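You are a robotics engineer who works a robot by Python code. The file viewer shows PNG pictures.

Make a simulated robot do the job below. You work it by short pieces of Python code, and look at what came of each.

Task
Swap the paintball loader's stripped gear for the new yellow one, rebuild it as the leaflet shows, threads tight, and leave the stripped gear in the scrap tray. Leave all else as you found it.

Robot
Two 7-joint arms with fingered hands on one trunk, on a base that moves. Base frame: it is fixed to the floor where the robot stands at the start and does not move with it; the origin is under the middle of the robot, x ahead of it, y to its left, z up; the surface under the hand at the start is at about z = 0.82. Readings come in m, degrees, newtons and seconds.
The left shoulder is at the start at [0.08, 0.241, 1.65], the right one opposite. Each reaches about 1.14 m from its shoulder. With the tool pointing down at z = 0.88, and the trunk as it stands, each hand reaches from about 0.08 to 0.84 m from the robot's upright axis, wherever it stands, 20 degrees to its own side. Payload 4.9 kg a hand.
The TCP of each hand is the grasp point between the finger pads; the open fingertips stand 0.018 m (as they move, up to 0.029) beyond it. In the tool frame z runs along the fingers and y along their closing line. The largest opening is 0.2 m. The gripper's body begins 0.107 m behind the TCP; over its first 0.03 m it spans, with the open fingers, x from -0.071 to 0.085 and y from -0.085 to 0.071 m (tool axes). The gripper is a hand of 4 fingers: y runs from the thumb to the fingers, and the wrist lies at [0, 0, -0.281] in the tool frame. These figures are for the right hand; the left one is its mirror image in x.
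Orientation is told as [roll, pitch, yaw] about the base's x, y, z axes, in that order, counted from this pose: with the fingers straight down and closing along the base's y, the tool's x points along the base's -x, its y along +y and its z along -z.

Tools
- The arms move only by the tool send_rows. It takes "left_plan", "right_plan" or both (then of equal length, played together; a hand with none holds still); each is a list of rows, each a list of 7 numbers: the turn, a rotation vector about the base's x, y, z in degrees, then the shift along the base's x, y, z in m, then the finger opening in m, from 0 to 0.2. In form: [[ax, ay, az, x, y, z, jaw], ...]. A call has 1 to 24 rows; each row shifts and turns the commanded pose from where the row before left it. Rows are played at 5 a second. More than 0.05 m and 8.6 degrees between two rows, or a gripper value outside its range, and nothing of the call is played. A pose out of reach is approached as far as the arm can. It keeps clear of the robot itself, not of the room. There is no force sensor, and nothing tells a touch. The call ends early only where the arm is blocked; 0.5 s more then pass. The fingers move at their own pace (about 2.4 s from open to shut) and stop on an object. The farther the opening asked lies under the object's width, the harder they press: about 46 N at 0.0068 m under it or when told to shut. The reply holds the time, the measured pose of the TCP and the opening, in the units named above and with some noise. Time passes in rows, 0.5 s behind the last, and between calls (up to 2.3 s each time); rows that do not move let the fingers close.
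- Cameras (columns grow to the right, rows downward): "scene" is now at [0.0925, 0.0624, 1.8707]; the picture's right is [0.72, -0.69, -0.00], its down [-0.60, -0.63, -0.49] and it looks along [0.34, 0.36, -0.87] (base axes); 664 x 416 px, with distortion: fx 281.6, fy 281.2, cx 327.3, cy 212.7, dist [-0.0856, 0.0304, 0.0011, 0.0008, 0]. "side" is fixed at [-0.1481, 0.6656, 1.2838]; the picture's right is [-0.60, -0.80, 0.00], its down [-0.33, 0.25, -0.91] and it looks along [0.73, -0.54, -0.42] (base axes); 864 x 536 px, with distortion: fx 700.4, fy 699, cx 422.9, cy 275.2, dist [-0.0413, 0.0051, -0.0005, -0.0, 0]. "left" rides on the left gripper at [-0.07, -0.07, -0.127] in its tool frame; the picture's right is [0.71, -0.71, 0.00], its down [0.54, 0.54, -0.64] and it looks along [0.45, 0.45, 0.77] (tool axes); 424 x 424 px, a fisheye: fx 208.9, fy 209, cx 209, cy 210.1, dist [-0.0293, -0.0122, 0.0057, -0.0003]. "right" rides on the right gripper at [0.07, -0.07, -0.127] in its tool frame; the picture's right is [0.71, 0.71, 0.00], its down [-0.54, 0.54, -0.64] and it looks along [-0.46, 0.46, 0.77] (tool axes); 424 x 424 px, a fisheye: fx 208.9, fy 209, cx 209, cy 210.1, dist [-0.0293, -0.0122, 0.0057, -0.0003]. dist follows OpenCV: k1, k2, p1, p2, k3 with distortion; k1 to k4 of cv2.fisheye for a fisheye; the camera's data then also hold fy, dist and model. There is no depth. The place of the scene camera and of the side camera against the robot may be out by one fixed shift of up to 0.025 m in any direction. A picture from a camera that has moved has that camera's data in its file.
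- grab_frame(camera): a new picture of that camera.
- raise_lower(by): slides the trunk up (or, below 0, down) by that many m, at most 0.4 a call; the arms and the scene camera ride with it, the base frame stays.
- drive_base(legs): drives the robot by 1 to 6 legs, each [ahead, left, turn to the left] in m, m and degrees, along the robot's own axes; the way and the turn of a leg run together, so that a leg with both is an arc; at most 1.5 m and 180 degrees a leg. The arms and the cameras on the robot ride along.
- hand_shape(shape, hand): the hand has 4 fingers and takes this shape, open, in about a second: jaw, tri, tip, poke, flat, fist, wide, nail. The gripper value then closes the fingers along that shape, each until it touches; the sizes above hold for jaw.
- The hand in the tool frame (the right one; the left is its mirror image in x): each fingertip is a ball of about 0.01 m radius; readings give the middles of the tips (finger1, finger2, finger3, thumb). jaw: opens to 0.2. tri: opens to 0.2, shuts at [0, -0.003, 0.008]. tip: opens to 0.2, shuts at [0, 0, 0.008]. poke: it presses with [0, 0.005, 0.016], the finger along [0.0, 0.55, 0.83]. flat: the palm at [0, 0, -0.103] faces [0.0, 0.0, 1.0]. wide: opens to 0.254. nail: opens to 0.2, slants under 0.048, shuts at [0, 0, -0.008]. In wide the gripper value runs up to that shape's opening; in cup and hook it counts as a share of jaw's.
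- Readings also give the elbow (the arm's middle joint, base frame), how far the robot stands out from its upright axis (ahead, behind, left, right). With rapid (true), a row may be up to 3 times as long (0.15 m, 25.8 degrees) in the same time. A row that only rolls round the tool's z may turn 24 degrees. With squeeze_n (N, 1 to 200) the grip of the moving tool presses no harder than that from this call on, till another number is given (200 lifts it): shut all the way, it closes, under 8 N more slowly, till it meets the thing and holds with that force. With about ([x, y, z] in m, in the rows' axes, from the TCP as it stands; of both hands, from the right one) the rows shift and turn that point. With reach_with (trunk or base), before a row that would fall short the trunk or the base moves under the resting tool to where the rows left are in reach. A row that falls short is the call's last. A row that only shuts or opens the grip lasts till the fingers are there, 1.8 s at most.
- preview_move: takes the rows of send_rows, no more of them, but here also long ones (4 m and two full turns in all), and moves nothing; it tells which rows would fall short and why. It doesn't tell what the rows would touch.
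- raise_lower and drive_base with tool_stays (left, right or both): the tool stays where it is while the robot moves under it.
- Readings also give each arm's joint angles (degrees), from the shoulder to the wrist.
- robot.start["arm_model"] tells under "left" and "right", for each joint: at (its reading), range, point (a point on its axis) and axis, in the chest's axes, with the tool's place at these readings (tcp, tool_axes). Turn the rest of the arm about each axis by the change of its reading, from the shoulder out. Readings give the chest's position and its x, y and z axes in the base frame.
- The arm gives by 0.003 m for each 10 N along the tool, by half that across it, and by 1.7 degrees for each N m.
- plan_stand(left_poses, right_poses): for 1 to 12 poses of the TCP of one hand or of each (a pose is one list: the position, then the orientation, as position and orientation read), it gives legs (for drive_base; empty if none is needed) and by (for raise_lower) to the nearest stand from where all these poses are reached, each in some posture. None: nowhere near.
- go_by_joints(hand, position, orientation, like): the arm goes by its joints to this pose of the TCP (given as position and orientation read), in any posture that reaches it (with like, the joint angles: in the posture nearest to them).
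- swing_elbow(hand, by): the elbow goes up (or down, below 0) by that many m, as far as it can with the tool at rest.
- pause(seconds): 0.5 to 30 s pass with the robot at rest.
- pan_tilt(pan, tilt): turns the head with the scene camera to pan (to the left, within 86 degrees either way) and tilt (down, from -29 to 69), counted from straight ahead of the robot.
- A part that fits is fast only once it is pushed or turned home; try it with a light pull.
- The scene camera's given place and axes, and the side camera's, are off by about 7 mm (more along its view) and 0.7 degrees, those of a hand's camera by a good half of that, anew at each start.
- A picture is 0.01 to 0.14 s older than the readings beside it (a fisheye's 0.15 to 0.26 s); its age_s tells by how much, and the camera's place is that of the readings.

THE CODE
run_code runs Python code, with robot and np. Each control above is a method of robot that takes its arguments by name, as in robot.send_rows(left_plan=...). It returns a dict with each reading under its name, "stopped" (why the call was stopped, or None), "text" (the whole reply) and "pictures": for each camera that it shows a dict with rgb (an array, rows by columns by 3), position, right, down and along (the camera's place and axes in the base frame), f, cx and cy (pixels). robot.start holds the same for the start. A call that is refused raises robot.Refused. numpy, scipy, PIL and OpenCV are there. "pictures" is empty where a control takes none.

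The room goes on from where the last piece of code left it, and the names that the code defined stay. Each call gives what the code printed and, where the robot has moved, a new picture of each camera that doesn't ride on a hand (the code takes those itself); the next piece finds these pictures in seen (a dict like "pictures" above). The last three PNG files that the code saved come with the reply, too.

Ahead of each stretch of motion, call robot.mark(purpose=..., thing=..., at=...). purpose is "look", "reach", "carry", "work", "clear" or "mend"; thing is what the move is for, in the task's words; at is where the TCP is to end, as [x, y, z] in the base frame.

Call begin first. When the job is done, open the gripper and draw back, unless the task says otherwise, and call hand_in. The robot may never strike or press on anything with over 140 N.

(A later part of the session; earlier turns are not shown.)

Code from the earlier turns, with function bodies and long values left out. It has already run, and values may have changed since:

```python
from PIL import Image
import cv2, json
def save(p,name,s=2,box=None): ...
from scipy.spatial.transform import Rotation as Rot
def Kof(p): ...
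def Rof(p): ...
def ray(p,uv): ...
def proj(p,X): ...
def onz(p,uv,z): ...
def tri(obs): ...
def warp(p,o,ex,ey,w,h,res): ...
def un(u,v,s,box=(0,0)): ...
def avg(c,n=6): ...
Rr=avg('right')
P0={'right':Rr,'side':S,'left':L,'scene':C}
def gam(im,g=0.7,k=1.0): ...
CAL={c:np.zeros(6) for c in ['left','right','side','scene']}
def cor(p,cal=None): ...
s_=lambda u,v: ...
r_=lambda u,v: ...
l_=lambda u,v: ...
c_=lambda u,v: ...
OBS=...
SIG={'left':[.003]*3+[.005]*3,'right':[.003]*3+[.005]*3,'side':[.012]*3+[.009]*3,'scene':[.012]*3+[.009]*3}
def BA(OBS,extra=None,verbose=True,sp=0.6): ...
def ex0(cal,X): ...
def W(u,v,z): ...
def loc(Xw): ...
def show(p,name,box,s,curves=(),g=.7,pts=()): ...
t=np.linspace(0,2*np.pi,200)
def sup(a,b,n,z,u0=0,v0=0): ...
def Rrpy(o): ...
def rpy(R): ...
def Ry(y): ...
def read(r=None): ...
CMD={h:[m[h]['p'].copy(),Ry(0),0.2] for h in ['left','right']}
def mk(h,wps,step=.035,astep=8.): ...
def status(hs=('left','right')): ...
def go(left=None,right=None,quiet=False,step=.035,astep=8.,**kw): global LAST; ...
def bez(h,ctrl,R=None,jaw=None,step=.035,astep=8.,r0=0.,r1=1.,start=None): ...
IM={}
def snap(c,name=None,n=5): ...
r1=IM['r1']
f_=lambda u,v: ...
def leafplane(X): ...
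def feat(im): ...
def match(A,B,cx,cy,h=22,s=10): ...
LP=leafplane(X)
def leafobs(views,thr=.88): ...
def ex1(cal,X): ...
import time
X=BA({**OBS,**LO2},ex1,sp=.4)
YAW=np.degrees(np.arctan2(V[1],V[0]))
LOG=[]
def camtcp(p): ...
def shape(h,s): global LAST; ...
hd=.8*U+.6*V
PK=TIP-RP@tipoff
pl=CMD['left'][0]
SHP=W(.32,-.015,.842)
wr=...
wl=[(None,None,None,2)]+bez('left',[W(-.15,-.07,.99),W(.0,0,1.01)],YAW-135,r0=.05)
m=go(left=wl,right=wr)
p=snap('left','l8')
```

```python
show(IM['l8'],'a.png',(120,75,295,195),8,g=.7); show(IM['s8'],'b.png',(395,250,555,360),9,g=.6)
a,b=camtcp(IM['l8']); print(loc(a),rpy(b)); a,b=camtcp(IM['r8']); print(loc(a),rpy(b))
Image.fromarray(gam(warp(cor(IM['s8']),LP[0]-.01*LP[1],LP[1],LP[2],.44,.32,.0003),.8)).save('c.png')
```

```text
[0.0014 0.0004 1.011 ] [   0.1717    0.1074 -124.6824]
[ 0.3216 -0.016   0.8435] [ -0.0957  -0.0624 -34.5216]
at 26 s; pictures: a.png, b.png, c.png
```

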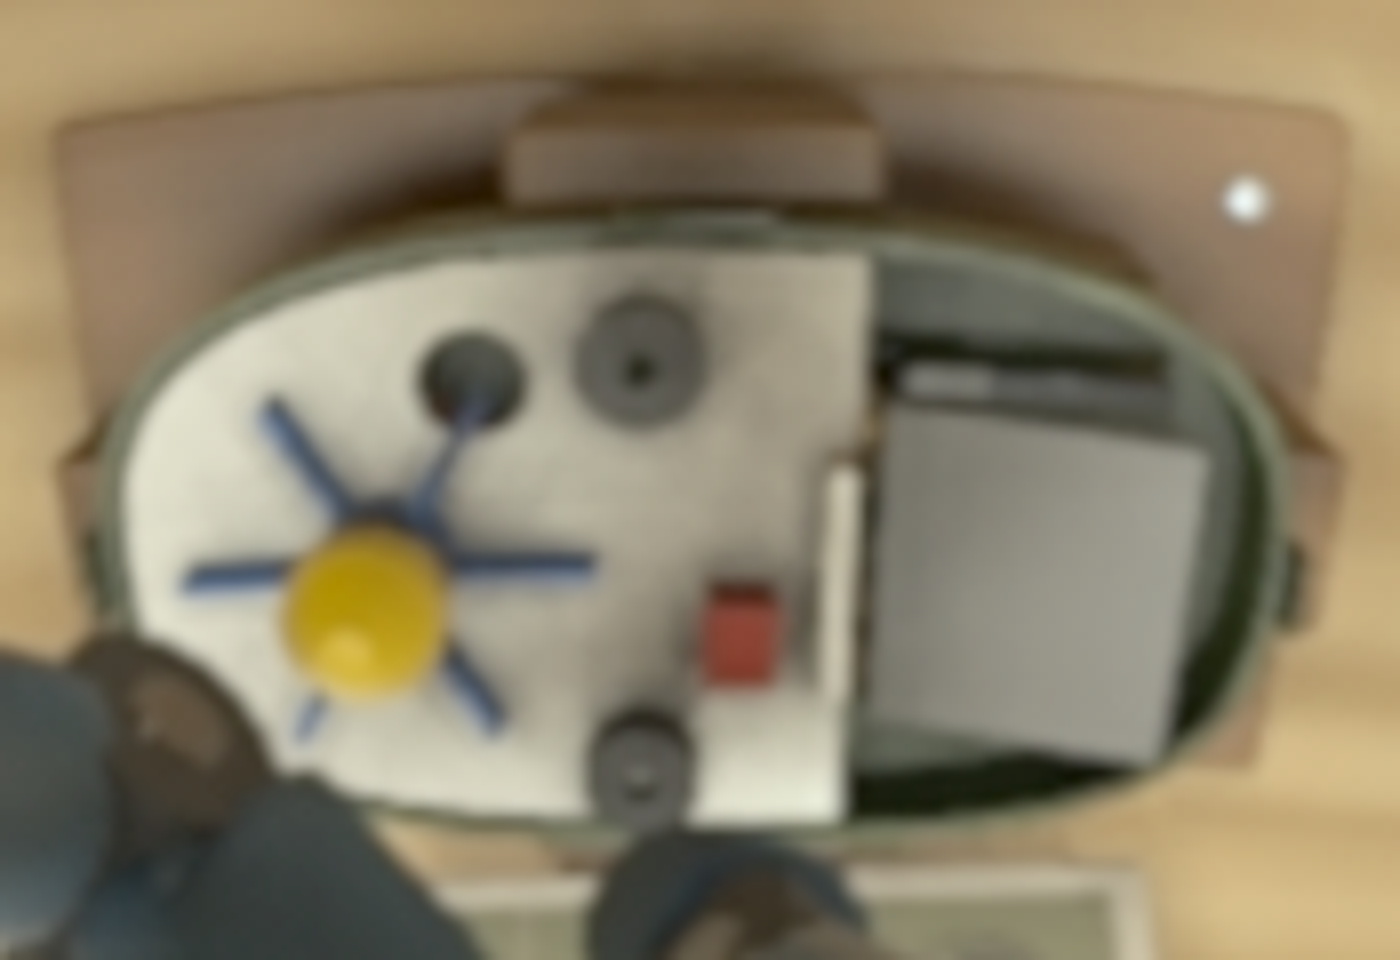

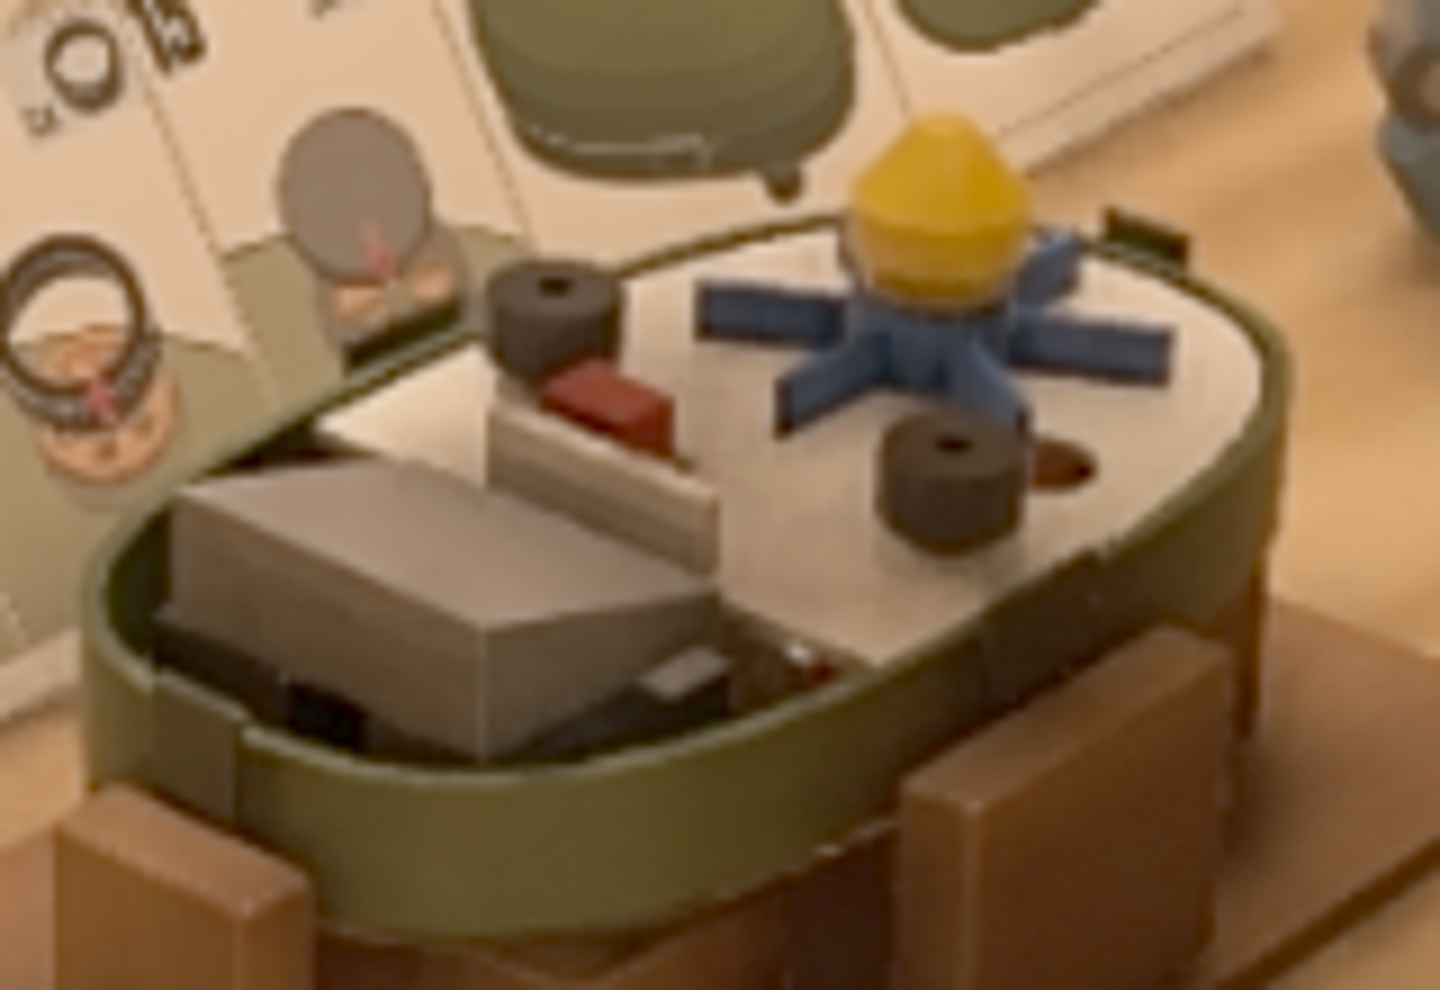

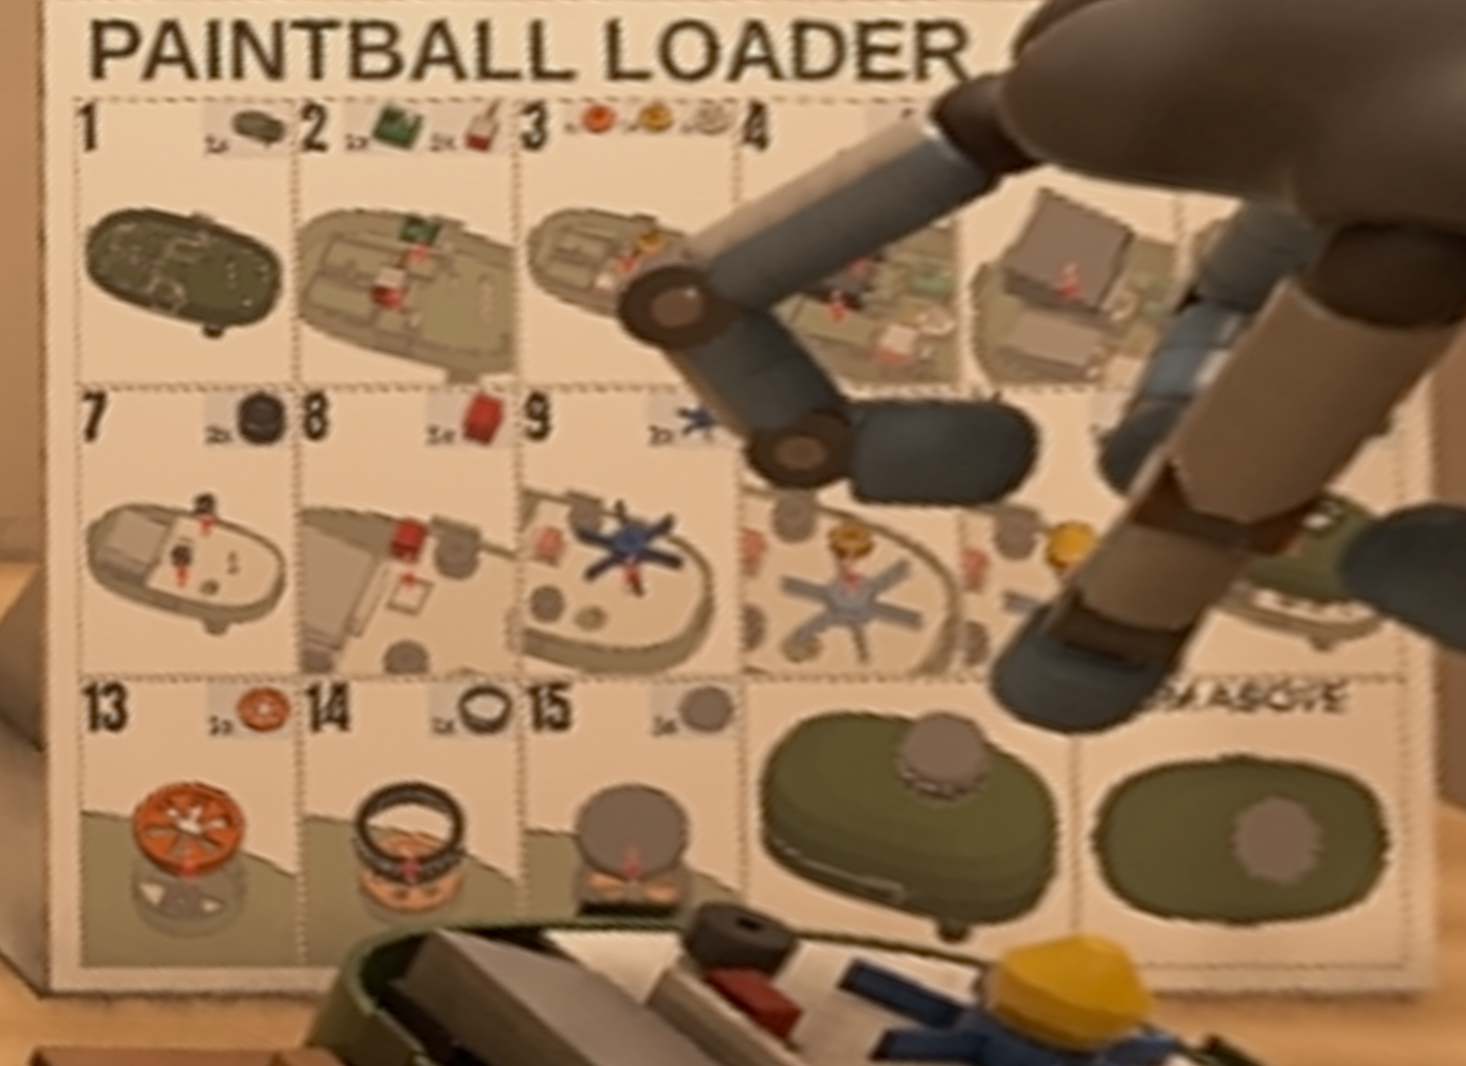

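```python
def cor(p,cal=None,d=None):
    x=(cal or CAL)[p['cam']]; R=Rof(p); q=dict(p); d=p.get('d',np.zeros(6)) if d is None else d
    q['position']=np.array(p['position'])+R@x[:3]+d[:3]; R2=Rot.from_rotvec(d[3:]).as_matrix()@R@Rot.from_rotvec(x[3:]).as_matrix()
    q['right'],q['down'],q['along']=R2.T; return q
def BA(OBS,extra=None,verbose=True,sp=0.4,iters=12,show_=None):
    names=list(OBS); cams=list(CAL); imgs=[]
    for n in names:
        for p,uv in OBS[n]:
            if not any(p is q for q in imgs): imgs.append(p)
    idx=[[ (k,uv) for k,n in enumerate(names) for q,uv in OBS[n] if q is p] for p in imgs]
    K=[np.array([a for a,b in l]) for l in idx]; UV=[np.array([b for a,b in l],float) for l in idx]
    Xs=np.array([tri([(cor(p),uv) for p,uv in OBS[n]])[0] for n in names]); ni=len(imgs); n0=24+6*ni
    x=np.r_[np.concatenate([CAL[c] for c in cams]),np.concatenate([p.get('d',np.zeros(6)) for p in imgs]),Xs.ravel()]
    sig=np.r_[np.concatenate([SIG[c] for c in cams]),np.concatenate([{'side':[1e-5]*6,'scene':[.001]*3+[.001]*3}.get(p['cam'],[.0008]*3+[.0017]*3) for p in imgs])]
    for it in range(iters):
        Js=[np.c_[np.diag(1/sig),np.zeros((n0,len(x)-n0))]]; rs=[x[:n0]/sig]; Xs=x[n0:].reshape(-1,3)
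        for i,p in enumerate(imgs):
            ci=cams.index(p['cam']); v=np.r_[x[6*ci:6*ci+6],x[24+6*i:30+6*i]]
            f=lambda v,dX=0:(proj(cor(p,{p['cam']:v[:6]},v[6:]),Xs[K[i]]+dX)-UV[i])/sp
            r=f(v); J=np.zeros((len(r),2,len(x)))
            for a in range(12):
                e=np.zeros(12); e[a]=1e-6; J[:,:,(6*ci+a) if a<6 else 24+6*i+a-6]=(f(v+e)-r)/1e-6
            for a in range(3):
                e=np.zeros(3); e[a]=1e-6; J[np.arange(len(r)),:,n0+3*K[i]+a]=(f(v,e)-r)/1e-6
            w=(1+(r**2).sum(1)/2)**-.5 if it>2 else np.ones(len(r))
            Js.append((J*w[:,None,None]).reshape(-1,len(x))); rs.append((r*w[:,None]).ravel())
        if extra:
            g=lambda xx:extra(None,dict(zip(names,xx.reshape(-1,3)))); r=g(x[n0:]); J=np.zeros((len(r),len(x)))
            for a in range(len(x)-n0):
                e=x[n0:].copy(); e[a]+=1e-6; J[:,n0+a]=(g(e)-r)/1e-6
            Js.append(J); rs.append(r)
        J=np.vstack(Js); r=np.concatenate(rs); H=J.T@J; x=x-np.linalg.solve(H+1e-3*np.eye(len(x)),J.T@r)
    sd=np.sqrt(np.diag(np.linalg.inv(H)))
    for i,c in enumerate(cams): CAL[c]=x[6*i:6*i+6].copy()
    for i,p in enumerate(imgs): p['d']=x[24+6*i:30+6*i].copy()
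    X=dict(zip(names,x[n0:].reshape(-1,3)))
    if verbose:
        for i,c in enumerate(cams): print(c,CAL[c],'sd',sd[6*i:6*i+6])
        for p in imgs:
            if p['cam'] in('left','right'): print([k for k,q in {**P0,**IM}.items() if q is p],(p['d'][:3]*1e3).round(1),np.degrees(p['d'][3:]).round(2))
        for n in names:
            if n[0]!='L' and (show_ is None or n in show_): print(n,loc(X[n]),[round(float(np.linalg.norm(proj(cor(p),X[n])-uv)),1) for p,uv in OBS[n]])
    return X
l8,s8,l4,r4=IM['l8'],IM['s8'],IM['l4'],IM['r4']
a_=lambda u,v:(l8,un(u,v,8,(120,75))); b_=lambda u,v:(s8,un(u,v,9,(395,250)))
OBS['pFR']+=[a_(57,132),(r4,un(243,256,2.5)),(l4,un(288,226,2.5))]; OBS['pFL']+=[a_(1345,115),(l4,un(627,365,2.5))]; OBS['sFL']+=[a_(1245,199),(l4,un(583,378,2.5))]; OBS['pBL']+=[a_(1257,768),(l4,un(666,510,2.5))]
OBS['fBL']+=[a_(1147,868)]; OBS['gear']+=[(l8,un(874,511,2.5))]; OBS['tFL']+=[(l8,un(1001,266,2.5))]; OBS['tFR']+=[(IM['r8'],un(129,187,2)),(l4,un(175,178,2.5))]; OBS['pFR']+=[(IM['r8'],un(796,295,2))]
OBS.update({'fb1':[a_(882,125),b_(968,808),(r4,un(622,255,2.5))],'fb2':[a_(507,130),b_(1237,660),(r4,un(432,256,2.5))],'fb3':[a_(885,197),b_(902,785)],'fb4':[a_(507,203),b_(1170,628)],
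 'nutF':[a_(639,369),b_(953,444)],'nutB':[a_(638,775),b_(555,285)],'ring':[a_(366,613),b_(940,203)],'dBL':[a_(850,823),b_(312,427)],'dFL':[a_(873,255),b_(880,665)],'dhole':[a_(472,382),b_(1050,463)],
 'bc1':[a_(1208,455),b_(485,628)],'bc2':[a_(1160,762),b_(175,490)],'bc3':[a_(893,407),b_(718,580)],'rib1':[a_(846,465),b_(708,497)],'rib2':[a_(833,705),b_(503,403)],'red':[a_(739,642),b_(606,392)],
 'bl1':[a_(595,570),b_(785,385)],'bl2':[a_(268,410),b_(1172,335)],'bl3':[a_(187,586),b_(1072,238)],'bl4':[a_(497,730),b_(700,288)]})
LP=leafplane(X)
t0=time.time(); LO=leafobs([IM['s4'],s8,Rr,r1,l8,IM['r7']]); print(len(LO),time.time()-t0)
X=BA({**OBS,**LO},ex1); print(time.time()-t0)
```

```text
60 5.2204649448394775
left [ 0.003   0.0015 -0.0068 -0.001   0.0021 -0.0027] sd [0.001  0.0013 0.0012 0.0024 0.0026 0.0022]
right [-0.0017  0.0027  0.0019 -0.0027 -0.0008  0.0057] sd [0.0011 0.0012 0.0013 0.0023 0.0024 0.0022]
side [-0.0135  0.0008  0.0017  0.0021 -0.0014 -0.0005] sd [0.0019 0.0025 0.0024 0.0026 0.0023 0.0019]
scene [0.0081 0.0037 0.0103 0.0022 0.0004 0.0059] sd [0.0061 0.006  0.0049 0.0053 0.0056 0.0042]
['right'] [ 0.1 -0.2  0. ] [ 0.02 -0.03 -0.04]
['left'] [-0.1 -0.   0.6] [0.01 0.02 0.05]
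['l8'] [ 0.2  0.1 -0.3] [ 0.01 -0.03 -0.02]
['l4'] [-0.5 -0.  -0.2] [ 0.01  0.03 -0.05]
['r1'] [ 0.1  0.1 -0.5] [ 0.01  0.03 -0.01]
['r4'] [-0.2 -0.2  0. ] [-0.01  0.01  0.  ]
['r8'] [0.4 0.2 0.5] [ 0.02 -0.02  0.02]
pBL [-0.1226  0.0733  0.8245] [0.4, 0.1, 0.3, 0.3, 0.8, 2.3]
pFL [-0.1229 -0.0748  0.8239] [0.1, 0.4, 0.7, 0.9, 0.7, 0.4]
pFR [ 0.1253 -0.073   0.8241] [0.1, 0.8, 0.9, 0.3, 0.1, 0.1, 0.1, 0.1]
pBR [0.1235 0.0732 0.8241] [0.1, 1.4]
sFL [-0.103  -0.0556  0.8272] [1.0, 1.0, 0.6, 0.1, 0.4, 0.5]
sBR [0.1053 0.0551 0.821 ] [0.0, 0.1]
lb1 [-0.113   0.0153  0.8734] [0.2, 0.3]
lb2 [-0.1124 -0.0183  0.8731] [0.2, 0.3]
lb3 [-0.1006 -0.0184  0.8729] [0.1, 0.1]
lb4 [-0.1008  0.0156  0.8741] [0.2, 0.3]
lid [ 0.0256 -0.0016  0.9789] [0.5, 0.3, 0.1, 0.4]
fBL [-0.1017  0.1034  0.8212] [0.2, 1.1, 0.5, 0.6, 0.6]
fBR [0.3168 0.116  0.8217] [0.4, 0.3]
fTR [0.3091 0.2616 1.0852] [0.6, 0.2, 0.2]
gear [-0.3316  0.1492  0.8271] [0.1, 1.7, 0.3, 1.0]
tBL [-0.4017  0.3783  0.8201] [0.3, 0.4, 2.2]
tFL [-0.3997 -0.1146  0.8212] [0.2, 2.1, 0.1, 0.3]
tFR [ 0.4444 -0.1105  0.8166] [0.7, 0.1, 0.1, 0.4]
fb1 [-0.028  -0.0697  0.8731] [0.4, 1.2, 0.0]
fb2 [ 0.0312 -0.0692  0.8716] [0.1, 0.0, 0.1]
fb3 [-0.0287 -0.0577  0.8725] [0.0, 0.0]
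fb4 [ 0.0317 -0.0572  0.8721] [0.3, 0.3]
nutF [ 0.0095 -0.0353  0.9011] [0.1, 0.1]
nutB [0.0107 0.0358 0.9015] [0.6, 0.4]
ring [ 0.0512 -0.0008  0.9125] [0.0, 0.0]
dBL [-0.0252  0.0508  0.8873] [1.3, 0.2]
dFL [-0.0256 -0.0507  0.8867] [0.2, 0.2]
dhole [ 0.0374 -0.0317  0.8867] [1.6, 0.2]
bc1 [-0.0767 -0.0259  0.9034] [0.4, 0.3]
bc2 [-0.076   0.029   0.9038] [0.3, 0.3]
bc3 [-0.0293 -0.0266  0.8919] [0.2, 0.1]
rib1 [-0.0218 -0.0187  0.8988] [0.3, 0.3]
rib2 [-0.0199  0.0199  0.8995] [2.0, 0.2]
red [-0.0058  0.0124  0.8983] [0.4, 0.4]
bl1 [ 0.0174 -0.      0.8955] [0.2, 0.2]
bl2 [ 0.0679 -0.03    0.8954] [0.3, 0.3]
bl3 [ 0.0852 -0.0001  0.8954] [0.1, 0.1]
bl4 [0.035  0.0294 0.8951] [0.0, 0.0]
7.634815216064453
at 26 s; pictures: none, as the robot has not moved
```

```python
def circ(u,v,z,r): return W(u+r*np.cos(t),v+r*np.sin(t),z)
s8b=snap('side',n=16)
u0,v0=.0512,-.0005
a=show(s8b,None,(475,255,525,305),14,g=.7); b=show(s8b,None,(475,255,525,305),14,[circ(u0,v0,.9125,.0118),circ(u0,v0,.9235,.004),circ(u0,v0,.9045,.0095),circ(u0,v0,.9,.0095),circ(u0,v0,.899,.0115),circ(u0,v0,.888,.0115)])
Image.fromarray(np.hstack([a,b])).save('a.png')
LP=leafplane(X); ims=[]
for p in [Rr,s8b,IM['r1']]:
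    w=warp(cor(p),LP[0]+.075*LP[1]+.11*LP[2],LP[1],LP[2],.34,.10,.00022).astype(np.float32); w=w+1.5*(cv2.GaussianBlur(w,(0,0),2)-cv2.GaussianBlur(w,(0,0),7)); ims.append(gam(np.clip(w,0,255),.8))
Image.fromarray(np.vstack(ims)).save('b.png')
```

```text
at 26 s; pictures: a.png, b.png
```

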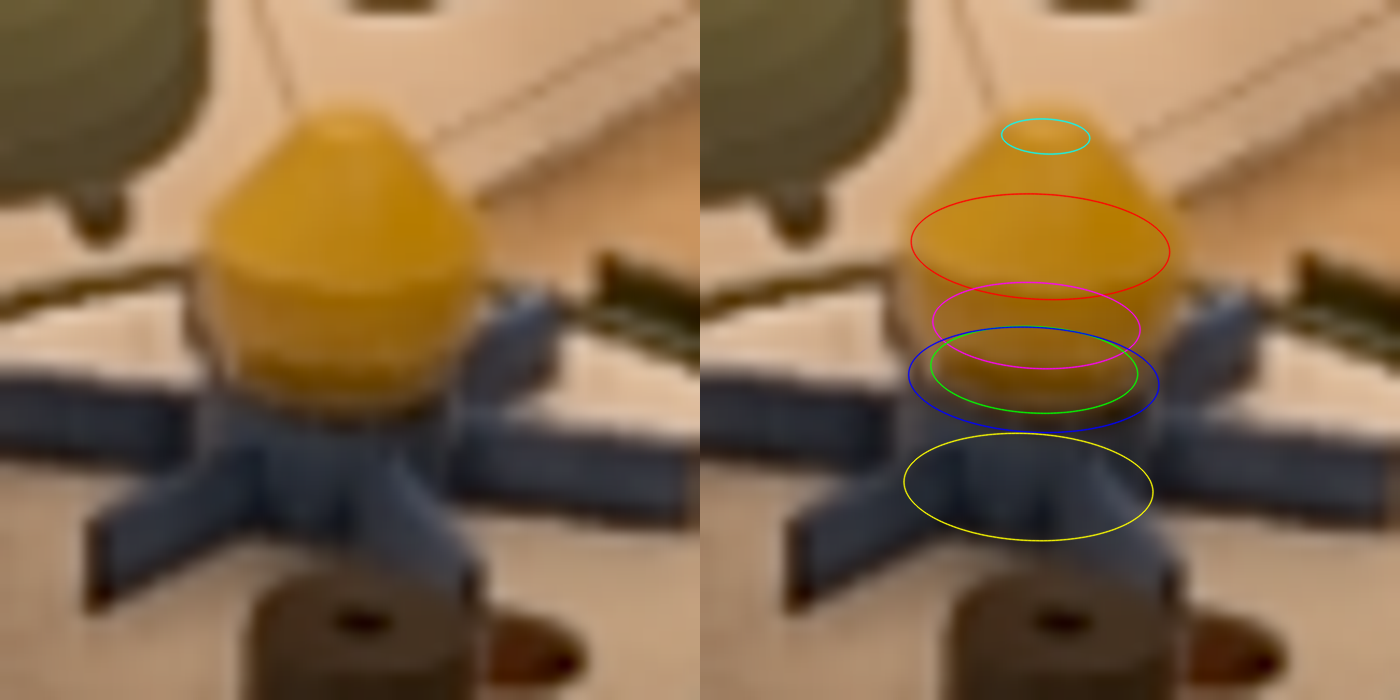

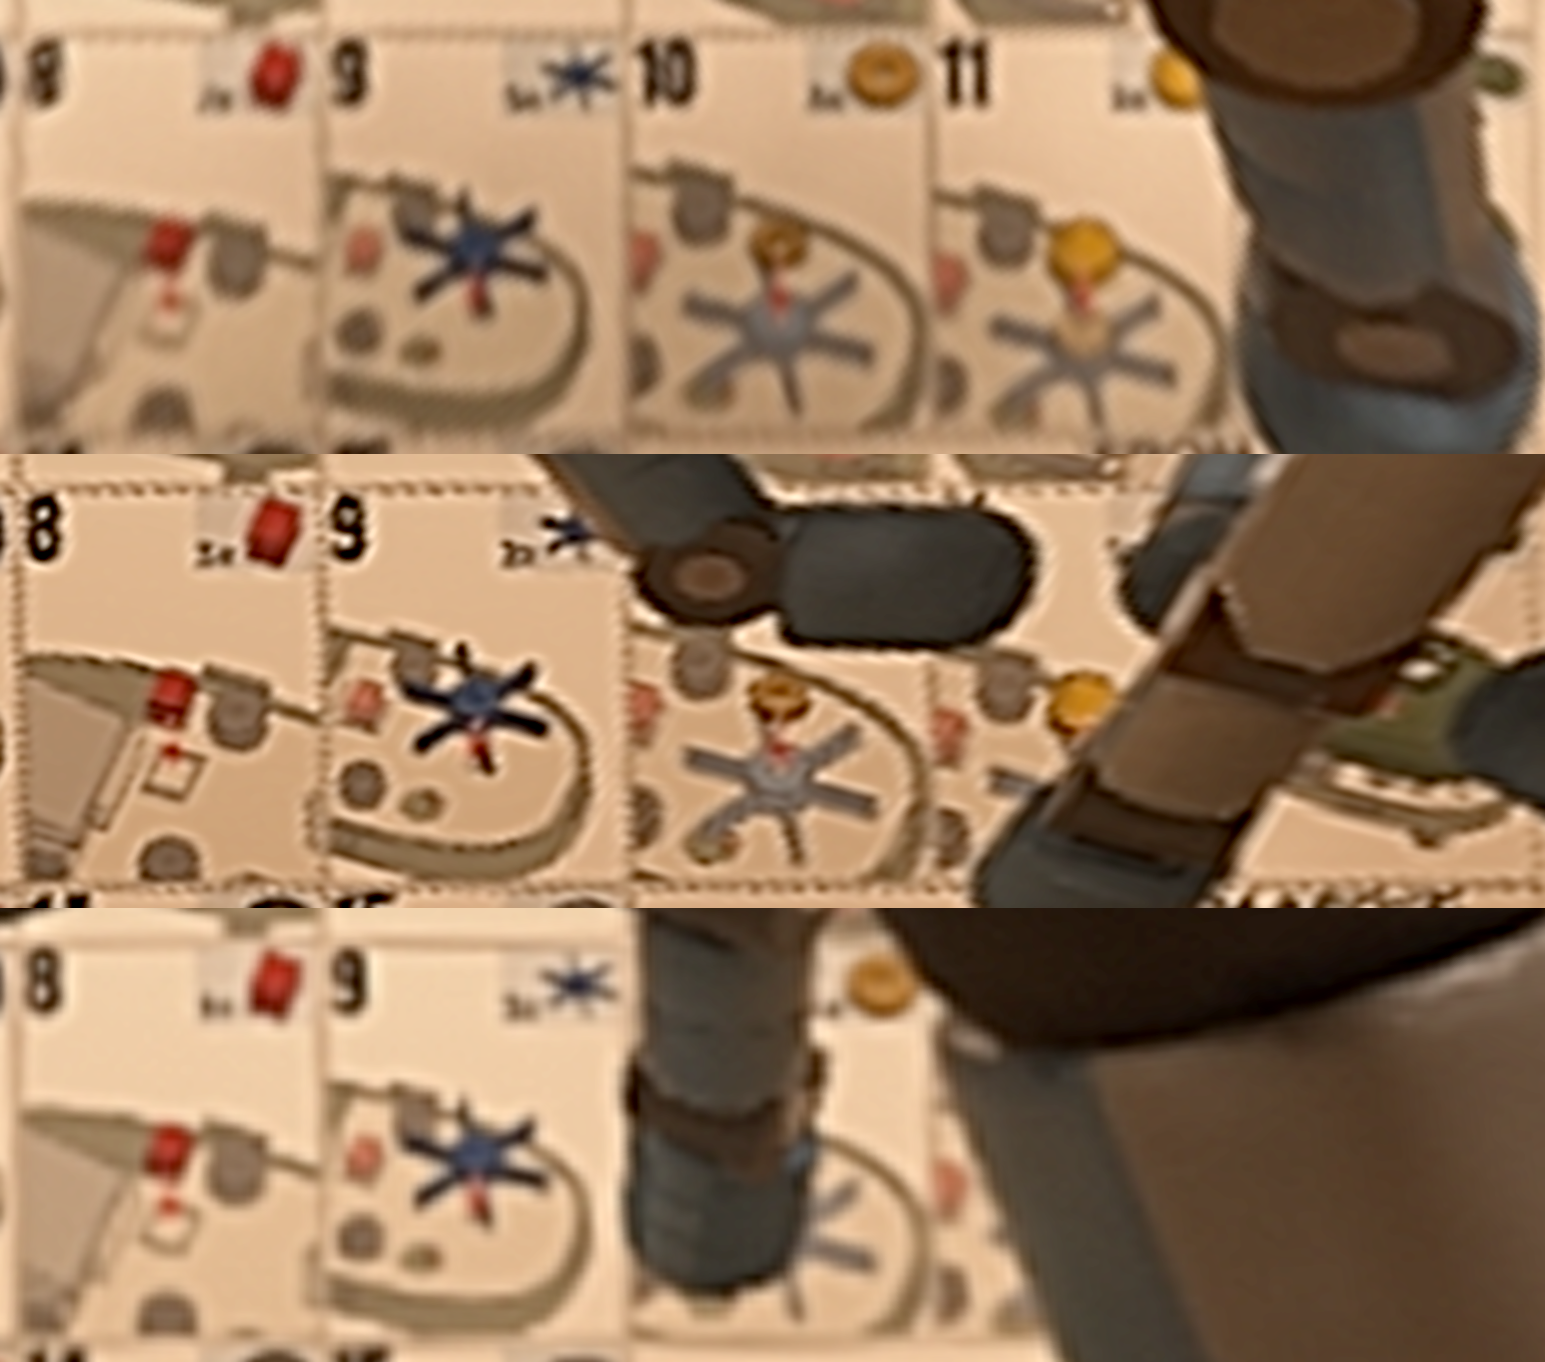

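```python
SHELL_PARK=dict(cmd=[CMD['right'][0].copy(),CMD['right'][1].copy()],cam=IM['r8'])
robot.mark(purpose='clear',thing='top shell',at=W(.32,-.015,.96).tolist())
go(right=[(None,None,.165,1),(CMD['right'][0]+[0,0,.01],None,.17,1)]+[(W(.32,-.015,.96),None,.17,4)])
IM['r9']=snap('right')
CONE=np.array([.0512,-.0005])
robot.mark(purpose='reach',thing='yellow cone cap',at=W(*CONE,.9195).tolist())
shape('left','jaw'); CMD['left'][2]=.2
m=go(left=bez('left',[W(*CONE,1.0),W(*CONE,.955)],YAW-165,.05,step=.015)+[(None,None,None,2)])
print(m['left']['tips'])
p=snap('left','l9'); a,b=camtcp(p); print(loc(a),rpy(b))
show(p,'a.png',(110,80,310,280),6,[circ(*CONE,.9135,.0128),circ(.0095,-.0353,.901,.009),circ(.0107,.0358,.901,.009),sup(.1,.056,2.6,.888)])
save(gam(snap('side','s9')['rgb'],.6),'c.png',4,(370,130,700,420))
```

```text
right t 28.9 loc [ 0.3233 -0.0149  0.961 ] rpy [  0.    0.  -34.6] jaw 0.1687 meas-cmd mm [ 0.7 -3.2  1. ] deg [ 0.  0. -0.] q [  -9.   -4.   -2.  106.   -0. -101.  -45.] chest z 1.6486
[[-0.1071 -0.0005  0.0097]
 [ 0.      0.1078  0.009 ]
 [ 0.1075 -0.0007  0.0087]
 [ 0.0005 -0.1082  0.0096]] 0.1903
left t 32.2 loc [ 0.0531 -0.001   0.9575] rpy [  -0.2    0.1 -154.9] jaw 0.0639 meas-cmd mm [-0.1 -2.   2.5] deg [ 0.2 -0.  -0.3] q [ -50.   -8.   26.  108.    3. -101.  -41.] chest z 1.6486
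[[-0.038   0.0002  0.0087]
 [-0.0004  0.038   0.0081]
 [ 0.0381  0.      0.0097]
 [ 0.     -0.048   0.0076]]
[ 0.0542 -0.0013  0.9551] [  -0.1849    0.1068 -154.7548]
at 32 s; pictures: scene, side, a.png, c.png
```

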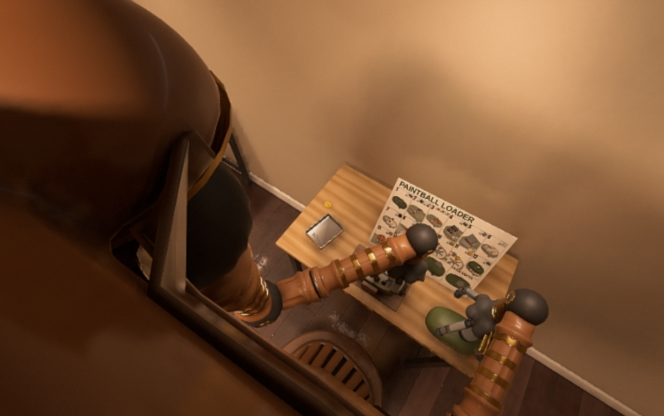

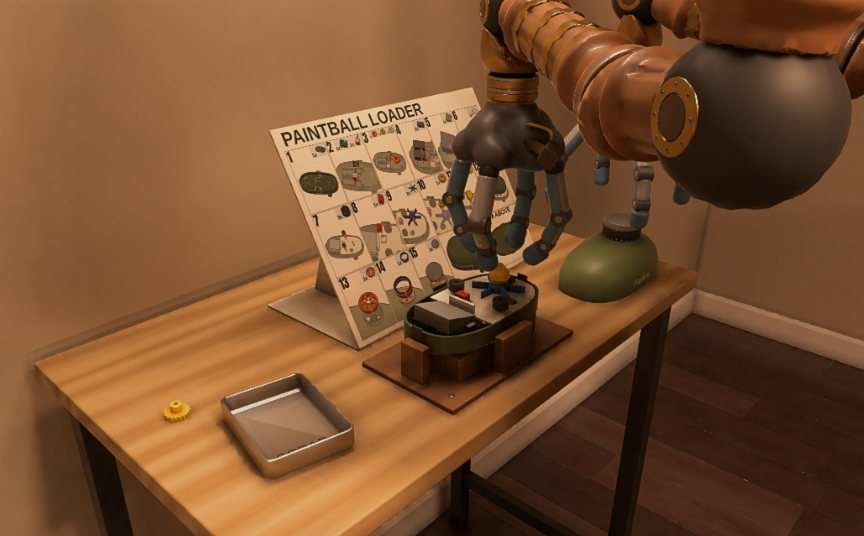

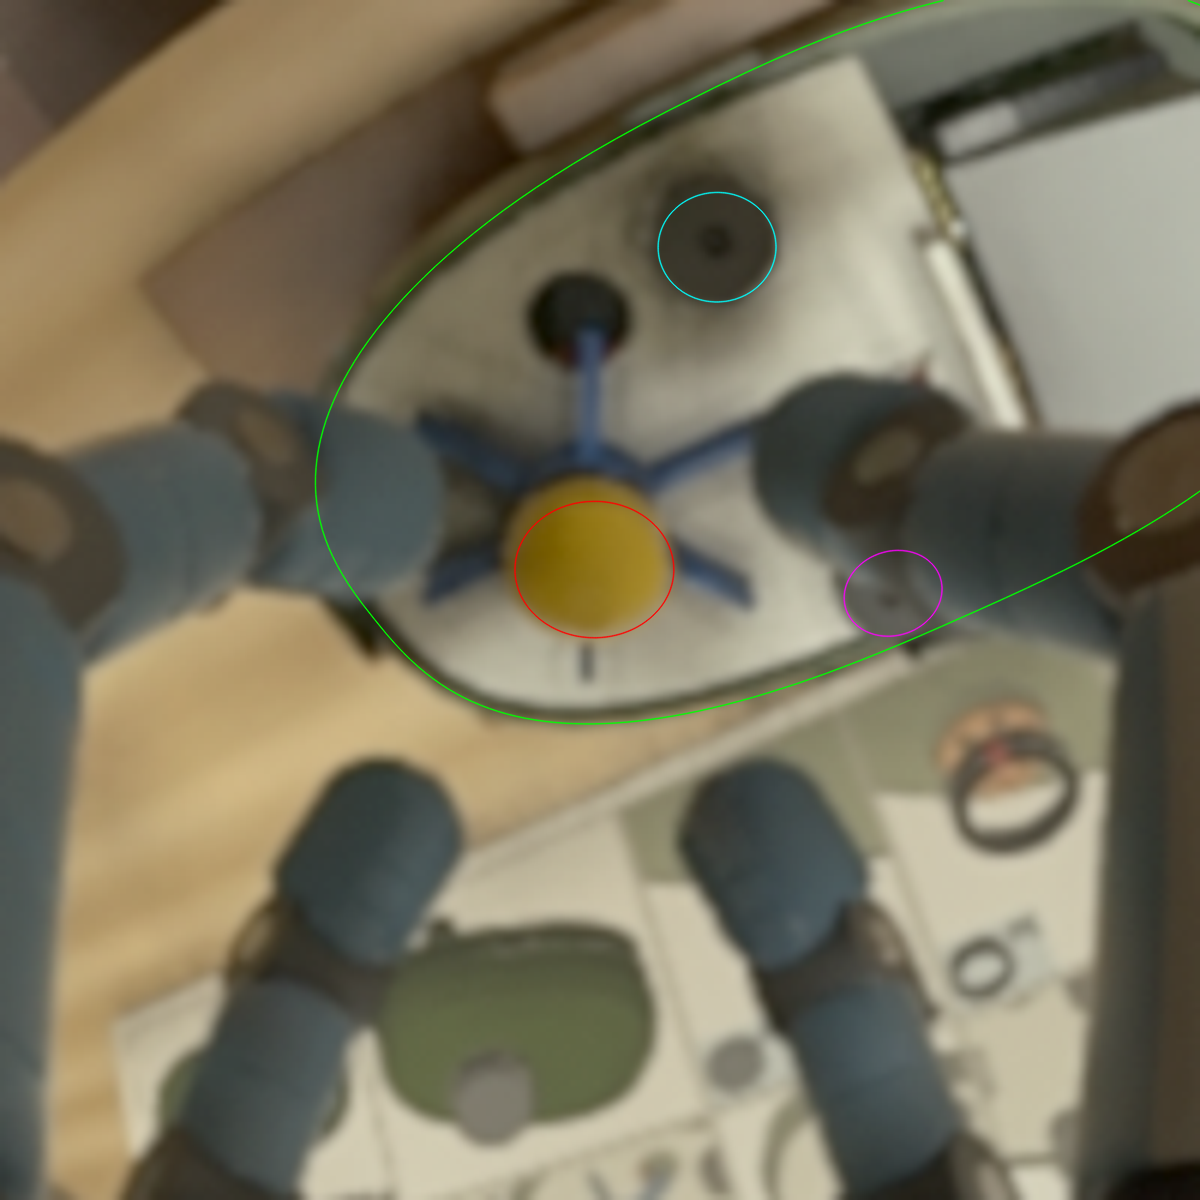

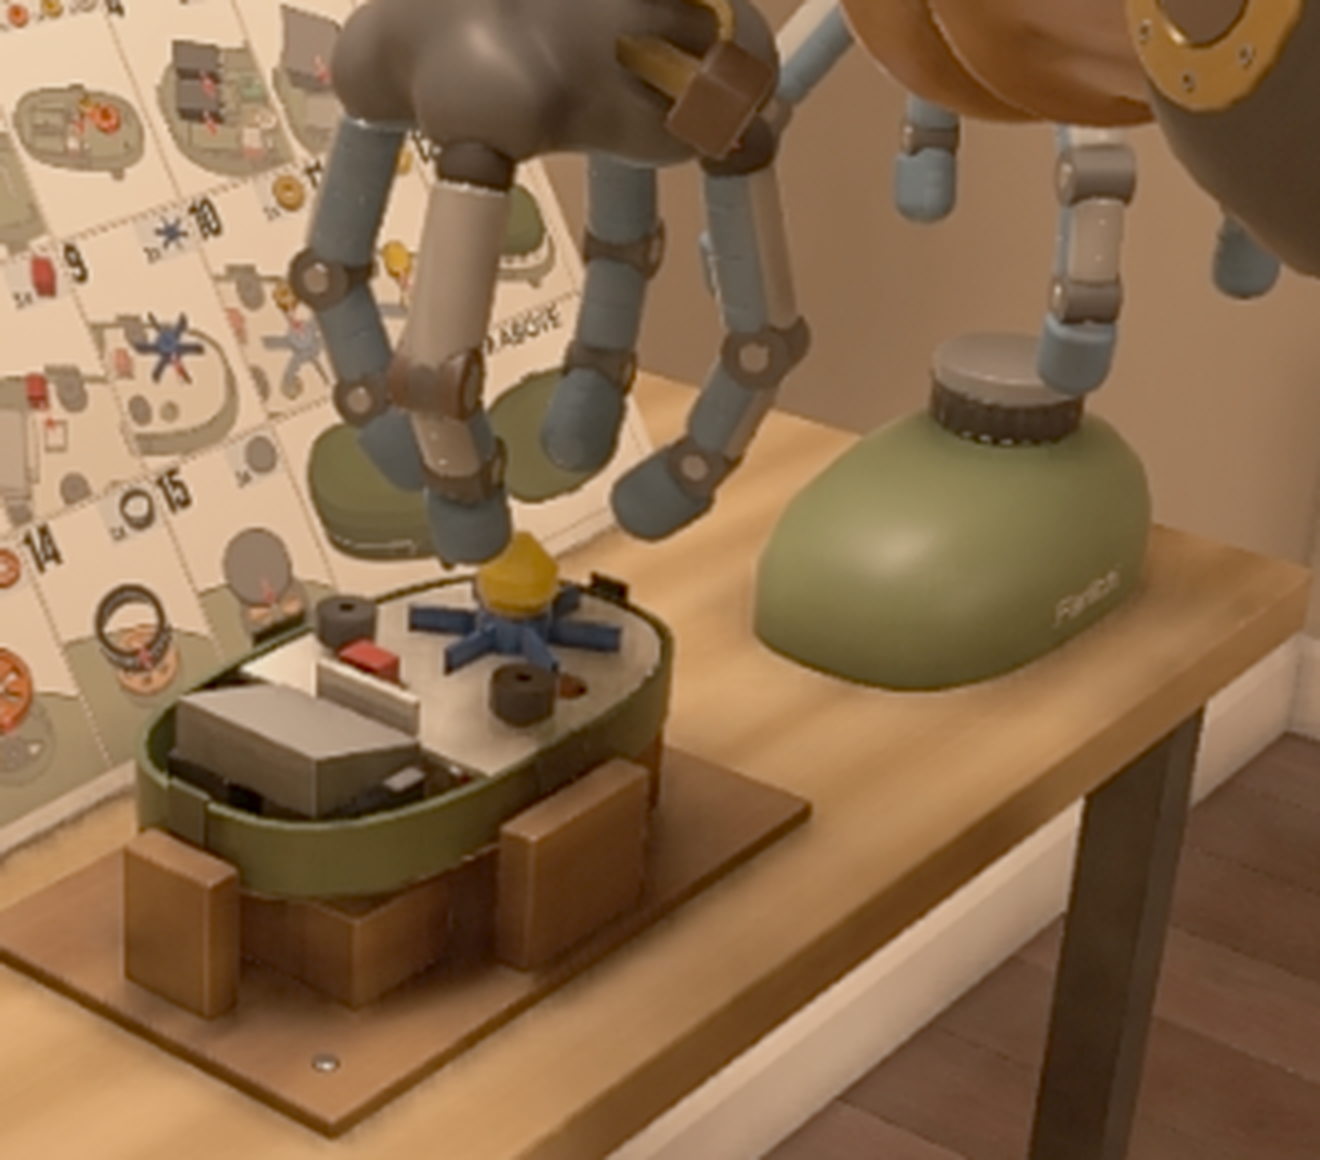

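```python
def snap(c,name=None,n=5):
    p=avg(c,n); p['cam']=c
    if c in('left','right'): p['rd']=read()[c]; p['cmd']=[np.array(CMD[c][0]),np.array(CMD[c][1])]; LOG.append(p)
    if name: IM[name]=p
    return p
def ball(p,c,r=.01):
    d=c-cor(p)['position']; d/=np.linalg.norm(d); e1=np.cross(d,[0,0,1.]); e1/=np.linalg.norm(e1); e2=np.cross(d,e1)
    return c+r*(np.outer(np.cos(t),e1)+np.outer(np.sin(t),e2))
def tipsW(p):
    a,R=camtcp(p); d=p.get('d',np.zeros(6)); return p['position']+d[:3]+(a-p['position']+p['rd']['tips']@R.T)@Rot.from_rotvec(d[3:]).as_matrix().T
l9=snap('left','l9'); s9=IM['s9']
g_=lambda u,v:(l9,un(u,v,6,(110,80)))
for n,uv in dict(nutF=(716,240),nutB=(890,598),dFL=(858,55),pFR=(138,283),dhole=(580,318),rib1=(935,246),fb2=(487,100),fb4=(522,155),bl2=(420,427),bl3=(427,600),bl4=(750,603)).items(): OBS[n].append(g_(*uv))
LO=leafobs([IM['s4'],s8,Rr,r1,l8,IM['r7'],l9]); print(sum(any(p is l9 for p,_ in v) for v in LO.values()))
X=BA({**OBS,**LO},ex1,show_=['nutF','nutB','dFL','pFR','dhole','rib1','fb2','fb4','bl2','bl3','bl4','ring'])
T=tipsW(l9); print(loc(T))
show(l9,'a.png',(110,80,310,280),6,[ball(l9,c) for c in T]+[circ(*CONE,.9135,.0128)])
show(s9,'b.png',(430,190,570,320),8,[ball(s9,c) for c in T]+[circ(*CONE,.9135,.0128)])
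```

```text
7
left [ 0.0029  0.0015 -0.0071 -0.0023  0.0032 -0.0027] sd [0.0008 0.0011 0.0011 0.0023 0.0024 0.002 ]
right [-0.0018  0.0027  0.0017 -0.0022 -0.0003  0.006 ] sd [0.001  0.0011 0.0013 0.0023 0.0023 0.0022]
side [-0.0137 -0.001   0.0011  0.0002 -0.0011 -0.0013] sd [0.0019 0.0024 0.0024 0.0025 0.0022 0.0019]
scene [0.0079 0.0037 0.0094 0.0023 0.0004 0.006 ] sd [0.0061 0.006  0.0049 0.0053 0.0056 0.0042]
['right'] [ 0.1 -0.1  0.1] [ 0.04 -0.02 -0.05]
['left'] [-0.1 -0.   0.6] [0.01 0.02 0.05]
['l8'] [ 0.1  0.1 -0.6] [-0.    0.   -0.04]
['l4'] [-0.7 -0.1 -0.2] [ 0.01  0.03 -0.07]
['r1'] [ 0.1  0.2 -0.6] [0.01 0.04 0.  ]
['r4'] [-0.3 -0.3  0. ] [-0.02  0.01 -0.  ]
['r8'] [0.4 0.1 0.5] [ 0.02 -0.02  0.02]
['l9'] [0.3 0.1 0.2] [ 0.01 -0.07  0.04]
pFR [ 0.1253 -0.0733  0.8243] [0.1, 0.8, 0.9, 0.3, 0.1, 0.1, 0.3, 0.1, 0.9]
fb2 [ 0.0313 -0.0695  0.8718] [0.2, 0.0, 0.1, 0.2]
fb4 [ 0.0315 -0.0578  0.8724] [0.5, 0.1, 0.1]
nutF [ 0.0091 -0.0358  0.9015] [0.3, 0.1, 0.2]
nutB [0.0113 0.0369 0.9014] [1.4, 0.0, 0.2]
ring [ 0.0511 -0.0011  0.9128] [0.0, 0.0]
dFL [-0.0256 -0.0506  0.8869] [0.1, 0.4, 0.7]
dhole [ 0.0361 -0.0305  0.8873] [0.3, 1.8, 0.2]
rib1 [-0.0217 -0.0187  0.8989] [0.4, 0.3, 0.1]
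bl2 [ 0.0674 -0.0301  0.8957] [0.1, 0.6, 0.2]
bl3 [ 0.0854 -0.0004  0.8955] [0.2, 0.1, 0.3]
bl4 [0.035  0.0294 0.8952] [0.2, 0.1, 0.2]
[[ 0.064  -0.0375  0.9466]
 [ 0.0909  0.0085  0.9472]
 [ 0.0443  0.036   0.9458]
 [ 0.0077 -0.0132  0.9479]]
at 32 s; pictures: a.png, b.png
```

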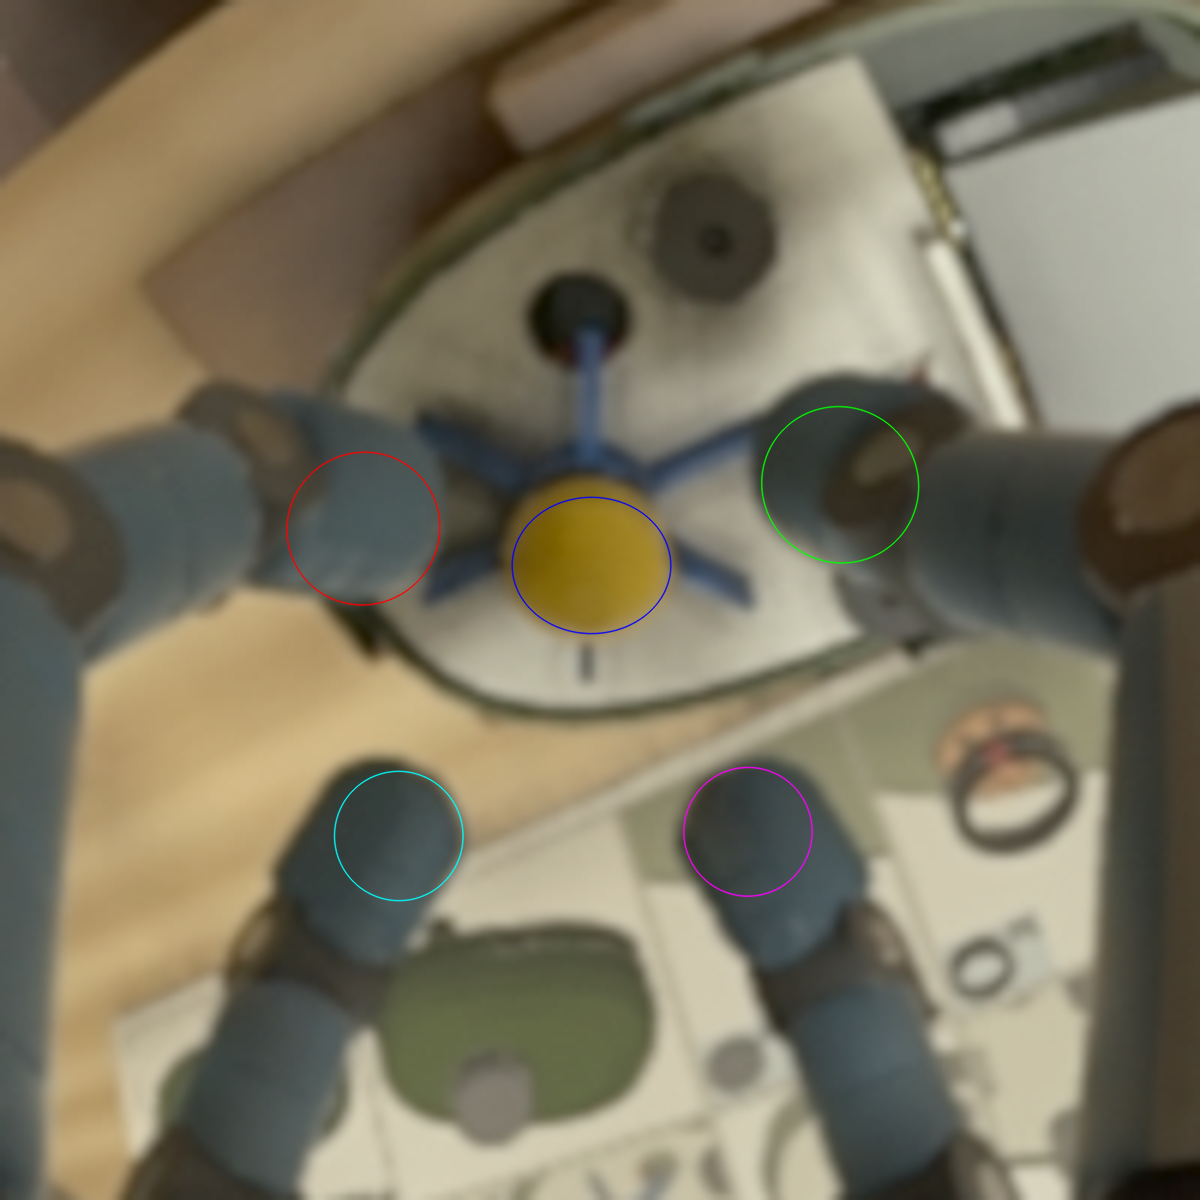

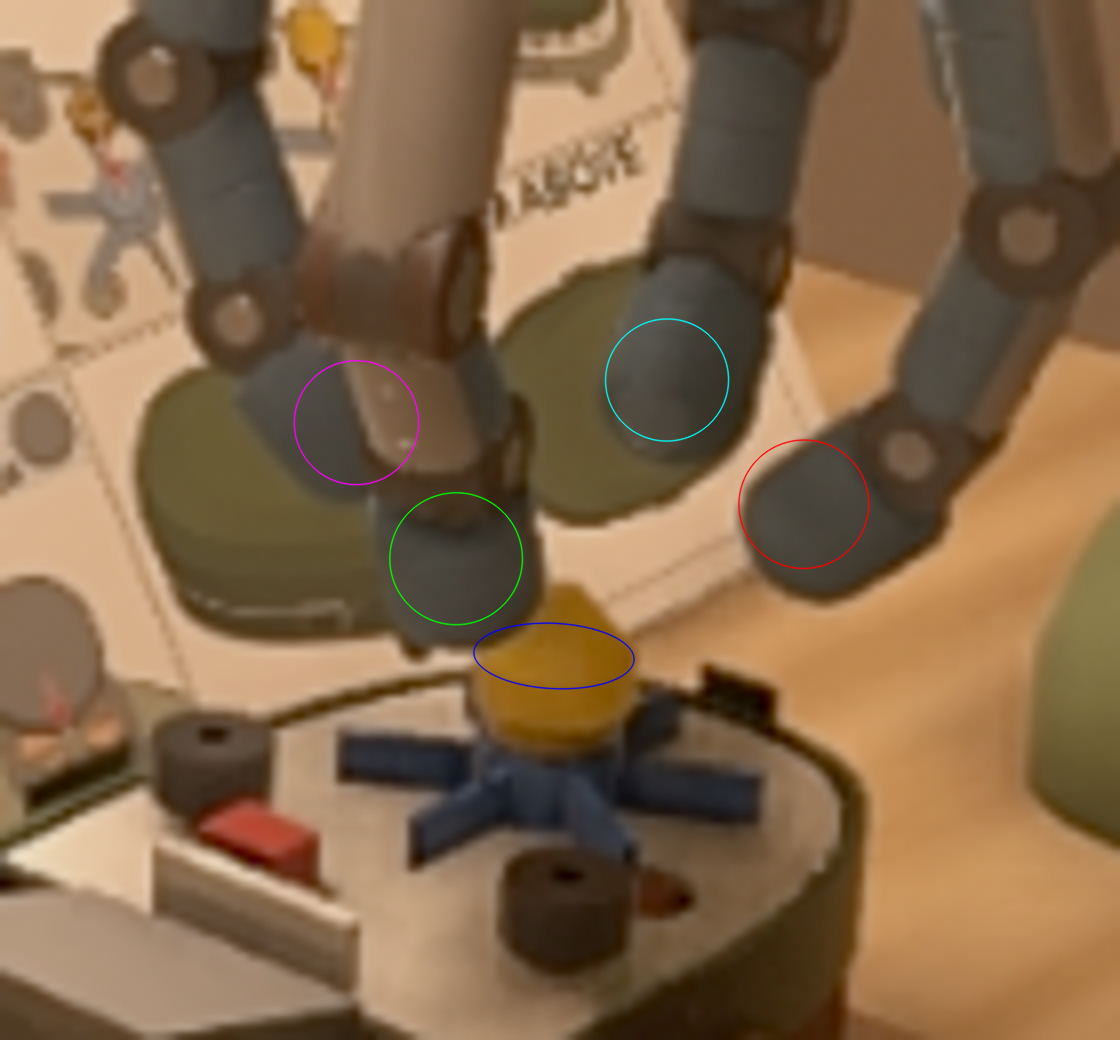

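```python
SHAFT=np.array([.0513,-.0004])
def camnow(h,name=None):
    p=snap(h,name,n=4); a,R=camtcp(p); print(h,'cam tcp',loc(a),rpy(R).round(2),'cam-cmd(loc) mm',((loc(a)-loc(CMD[h][0]))*1e3).round(1)); return p,a,R
OFF={'left':camtcp(l9)[0]-CMD['left'][0],'right':np.zeros(3)}
m=go(left=[(W(*SHAFT,.935)-OFF['left'],None,.046,2),(W(*SHAFT,.9195)-OFF['left'],None,.046,3)])
print(m['left']['tips'])
p,a,R=camnow('left','l10'); T=tipsW(p); s=snap('side','s10')
show(p,'a.png',(130,110,290,270),7,[ball(p,c) for c in T]+[circ(*SHAFT,.9135,.0128)])
show(s,'b.png',(440,210,560,320),9,[ball(s,c) for c in T]+[circ(*SHAFT,.9135,.0128)])
```

```text
left t 33.8 loc [ 0.0482 -0.0009  0.921 ] rpy [  -0.3    0.1 -154.9] jaw 0.0472 meas-cmd mm [-1.3 -0.1  1.6] deg [ 0.3  0.  -0.3] q [-49.  -8.  26. 103.   3. -96. -41.] chest z 1.6486
[[-0.0309 -0.0003  0.0077]
 [ 0.0003  0.0318  0.0075]
 [ 0.0318  0.0003  0.0079]
 [-0.0007 -0.033   0.0079]]
left cam tcp [0.0504 0.001  0.9189] [  -0.24    0.07 -154.69] cam-cmd(loc) mm [ 2.1  0.5 -0.5]
at 34 s; pictures: scene, side, a.png, b.png
```

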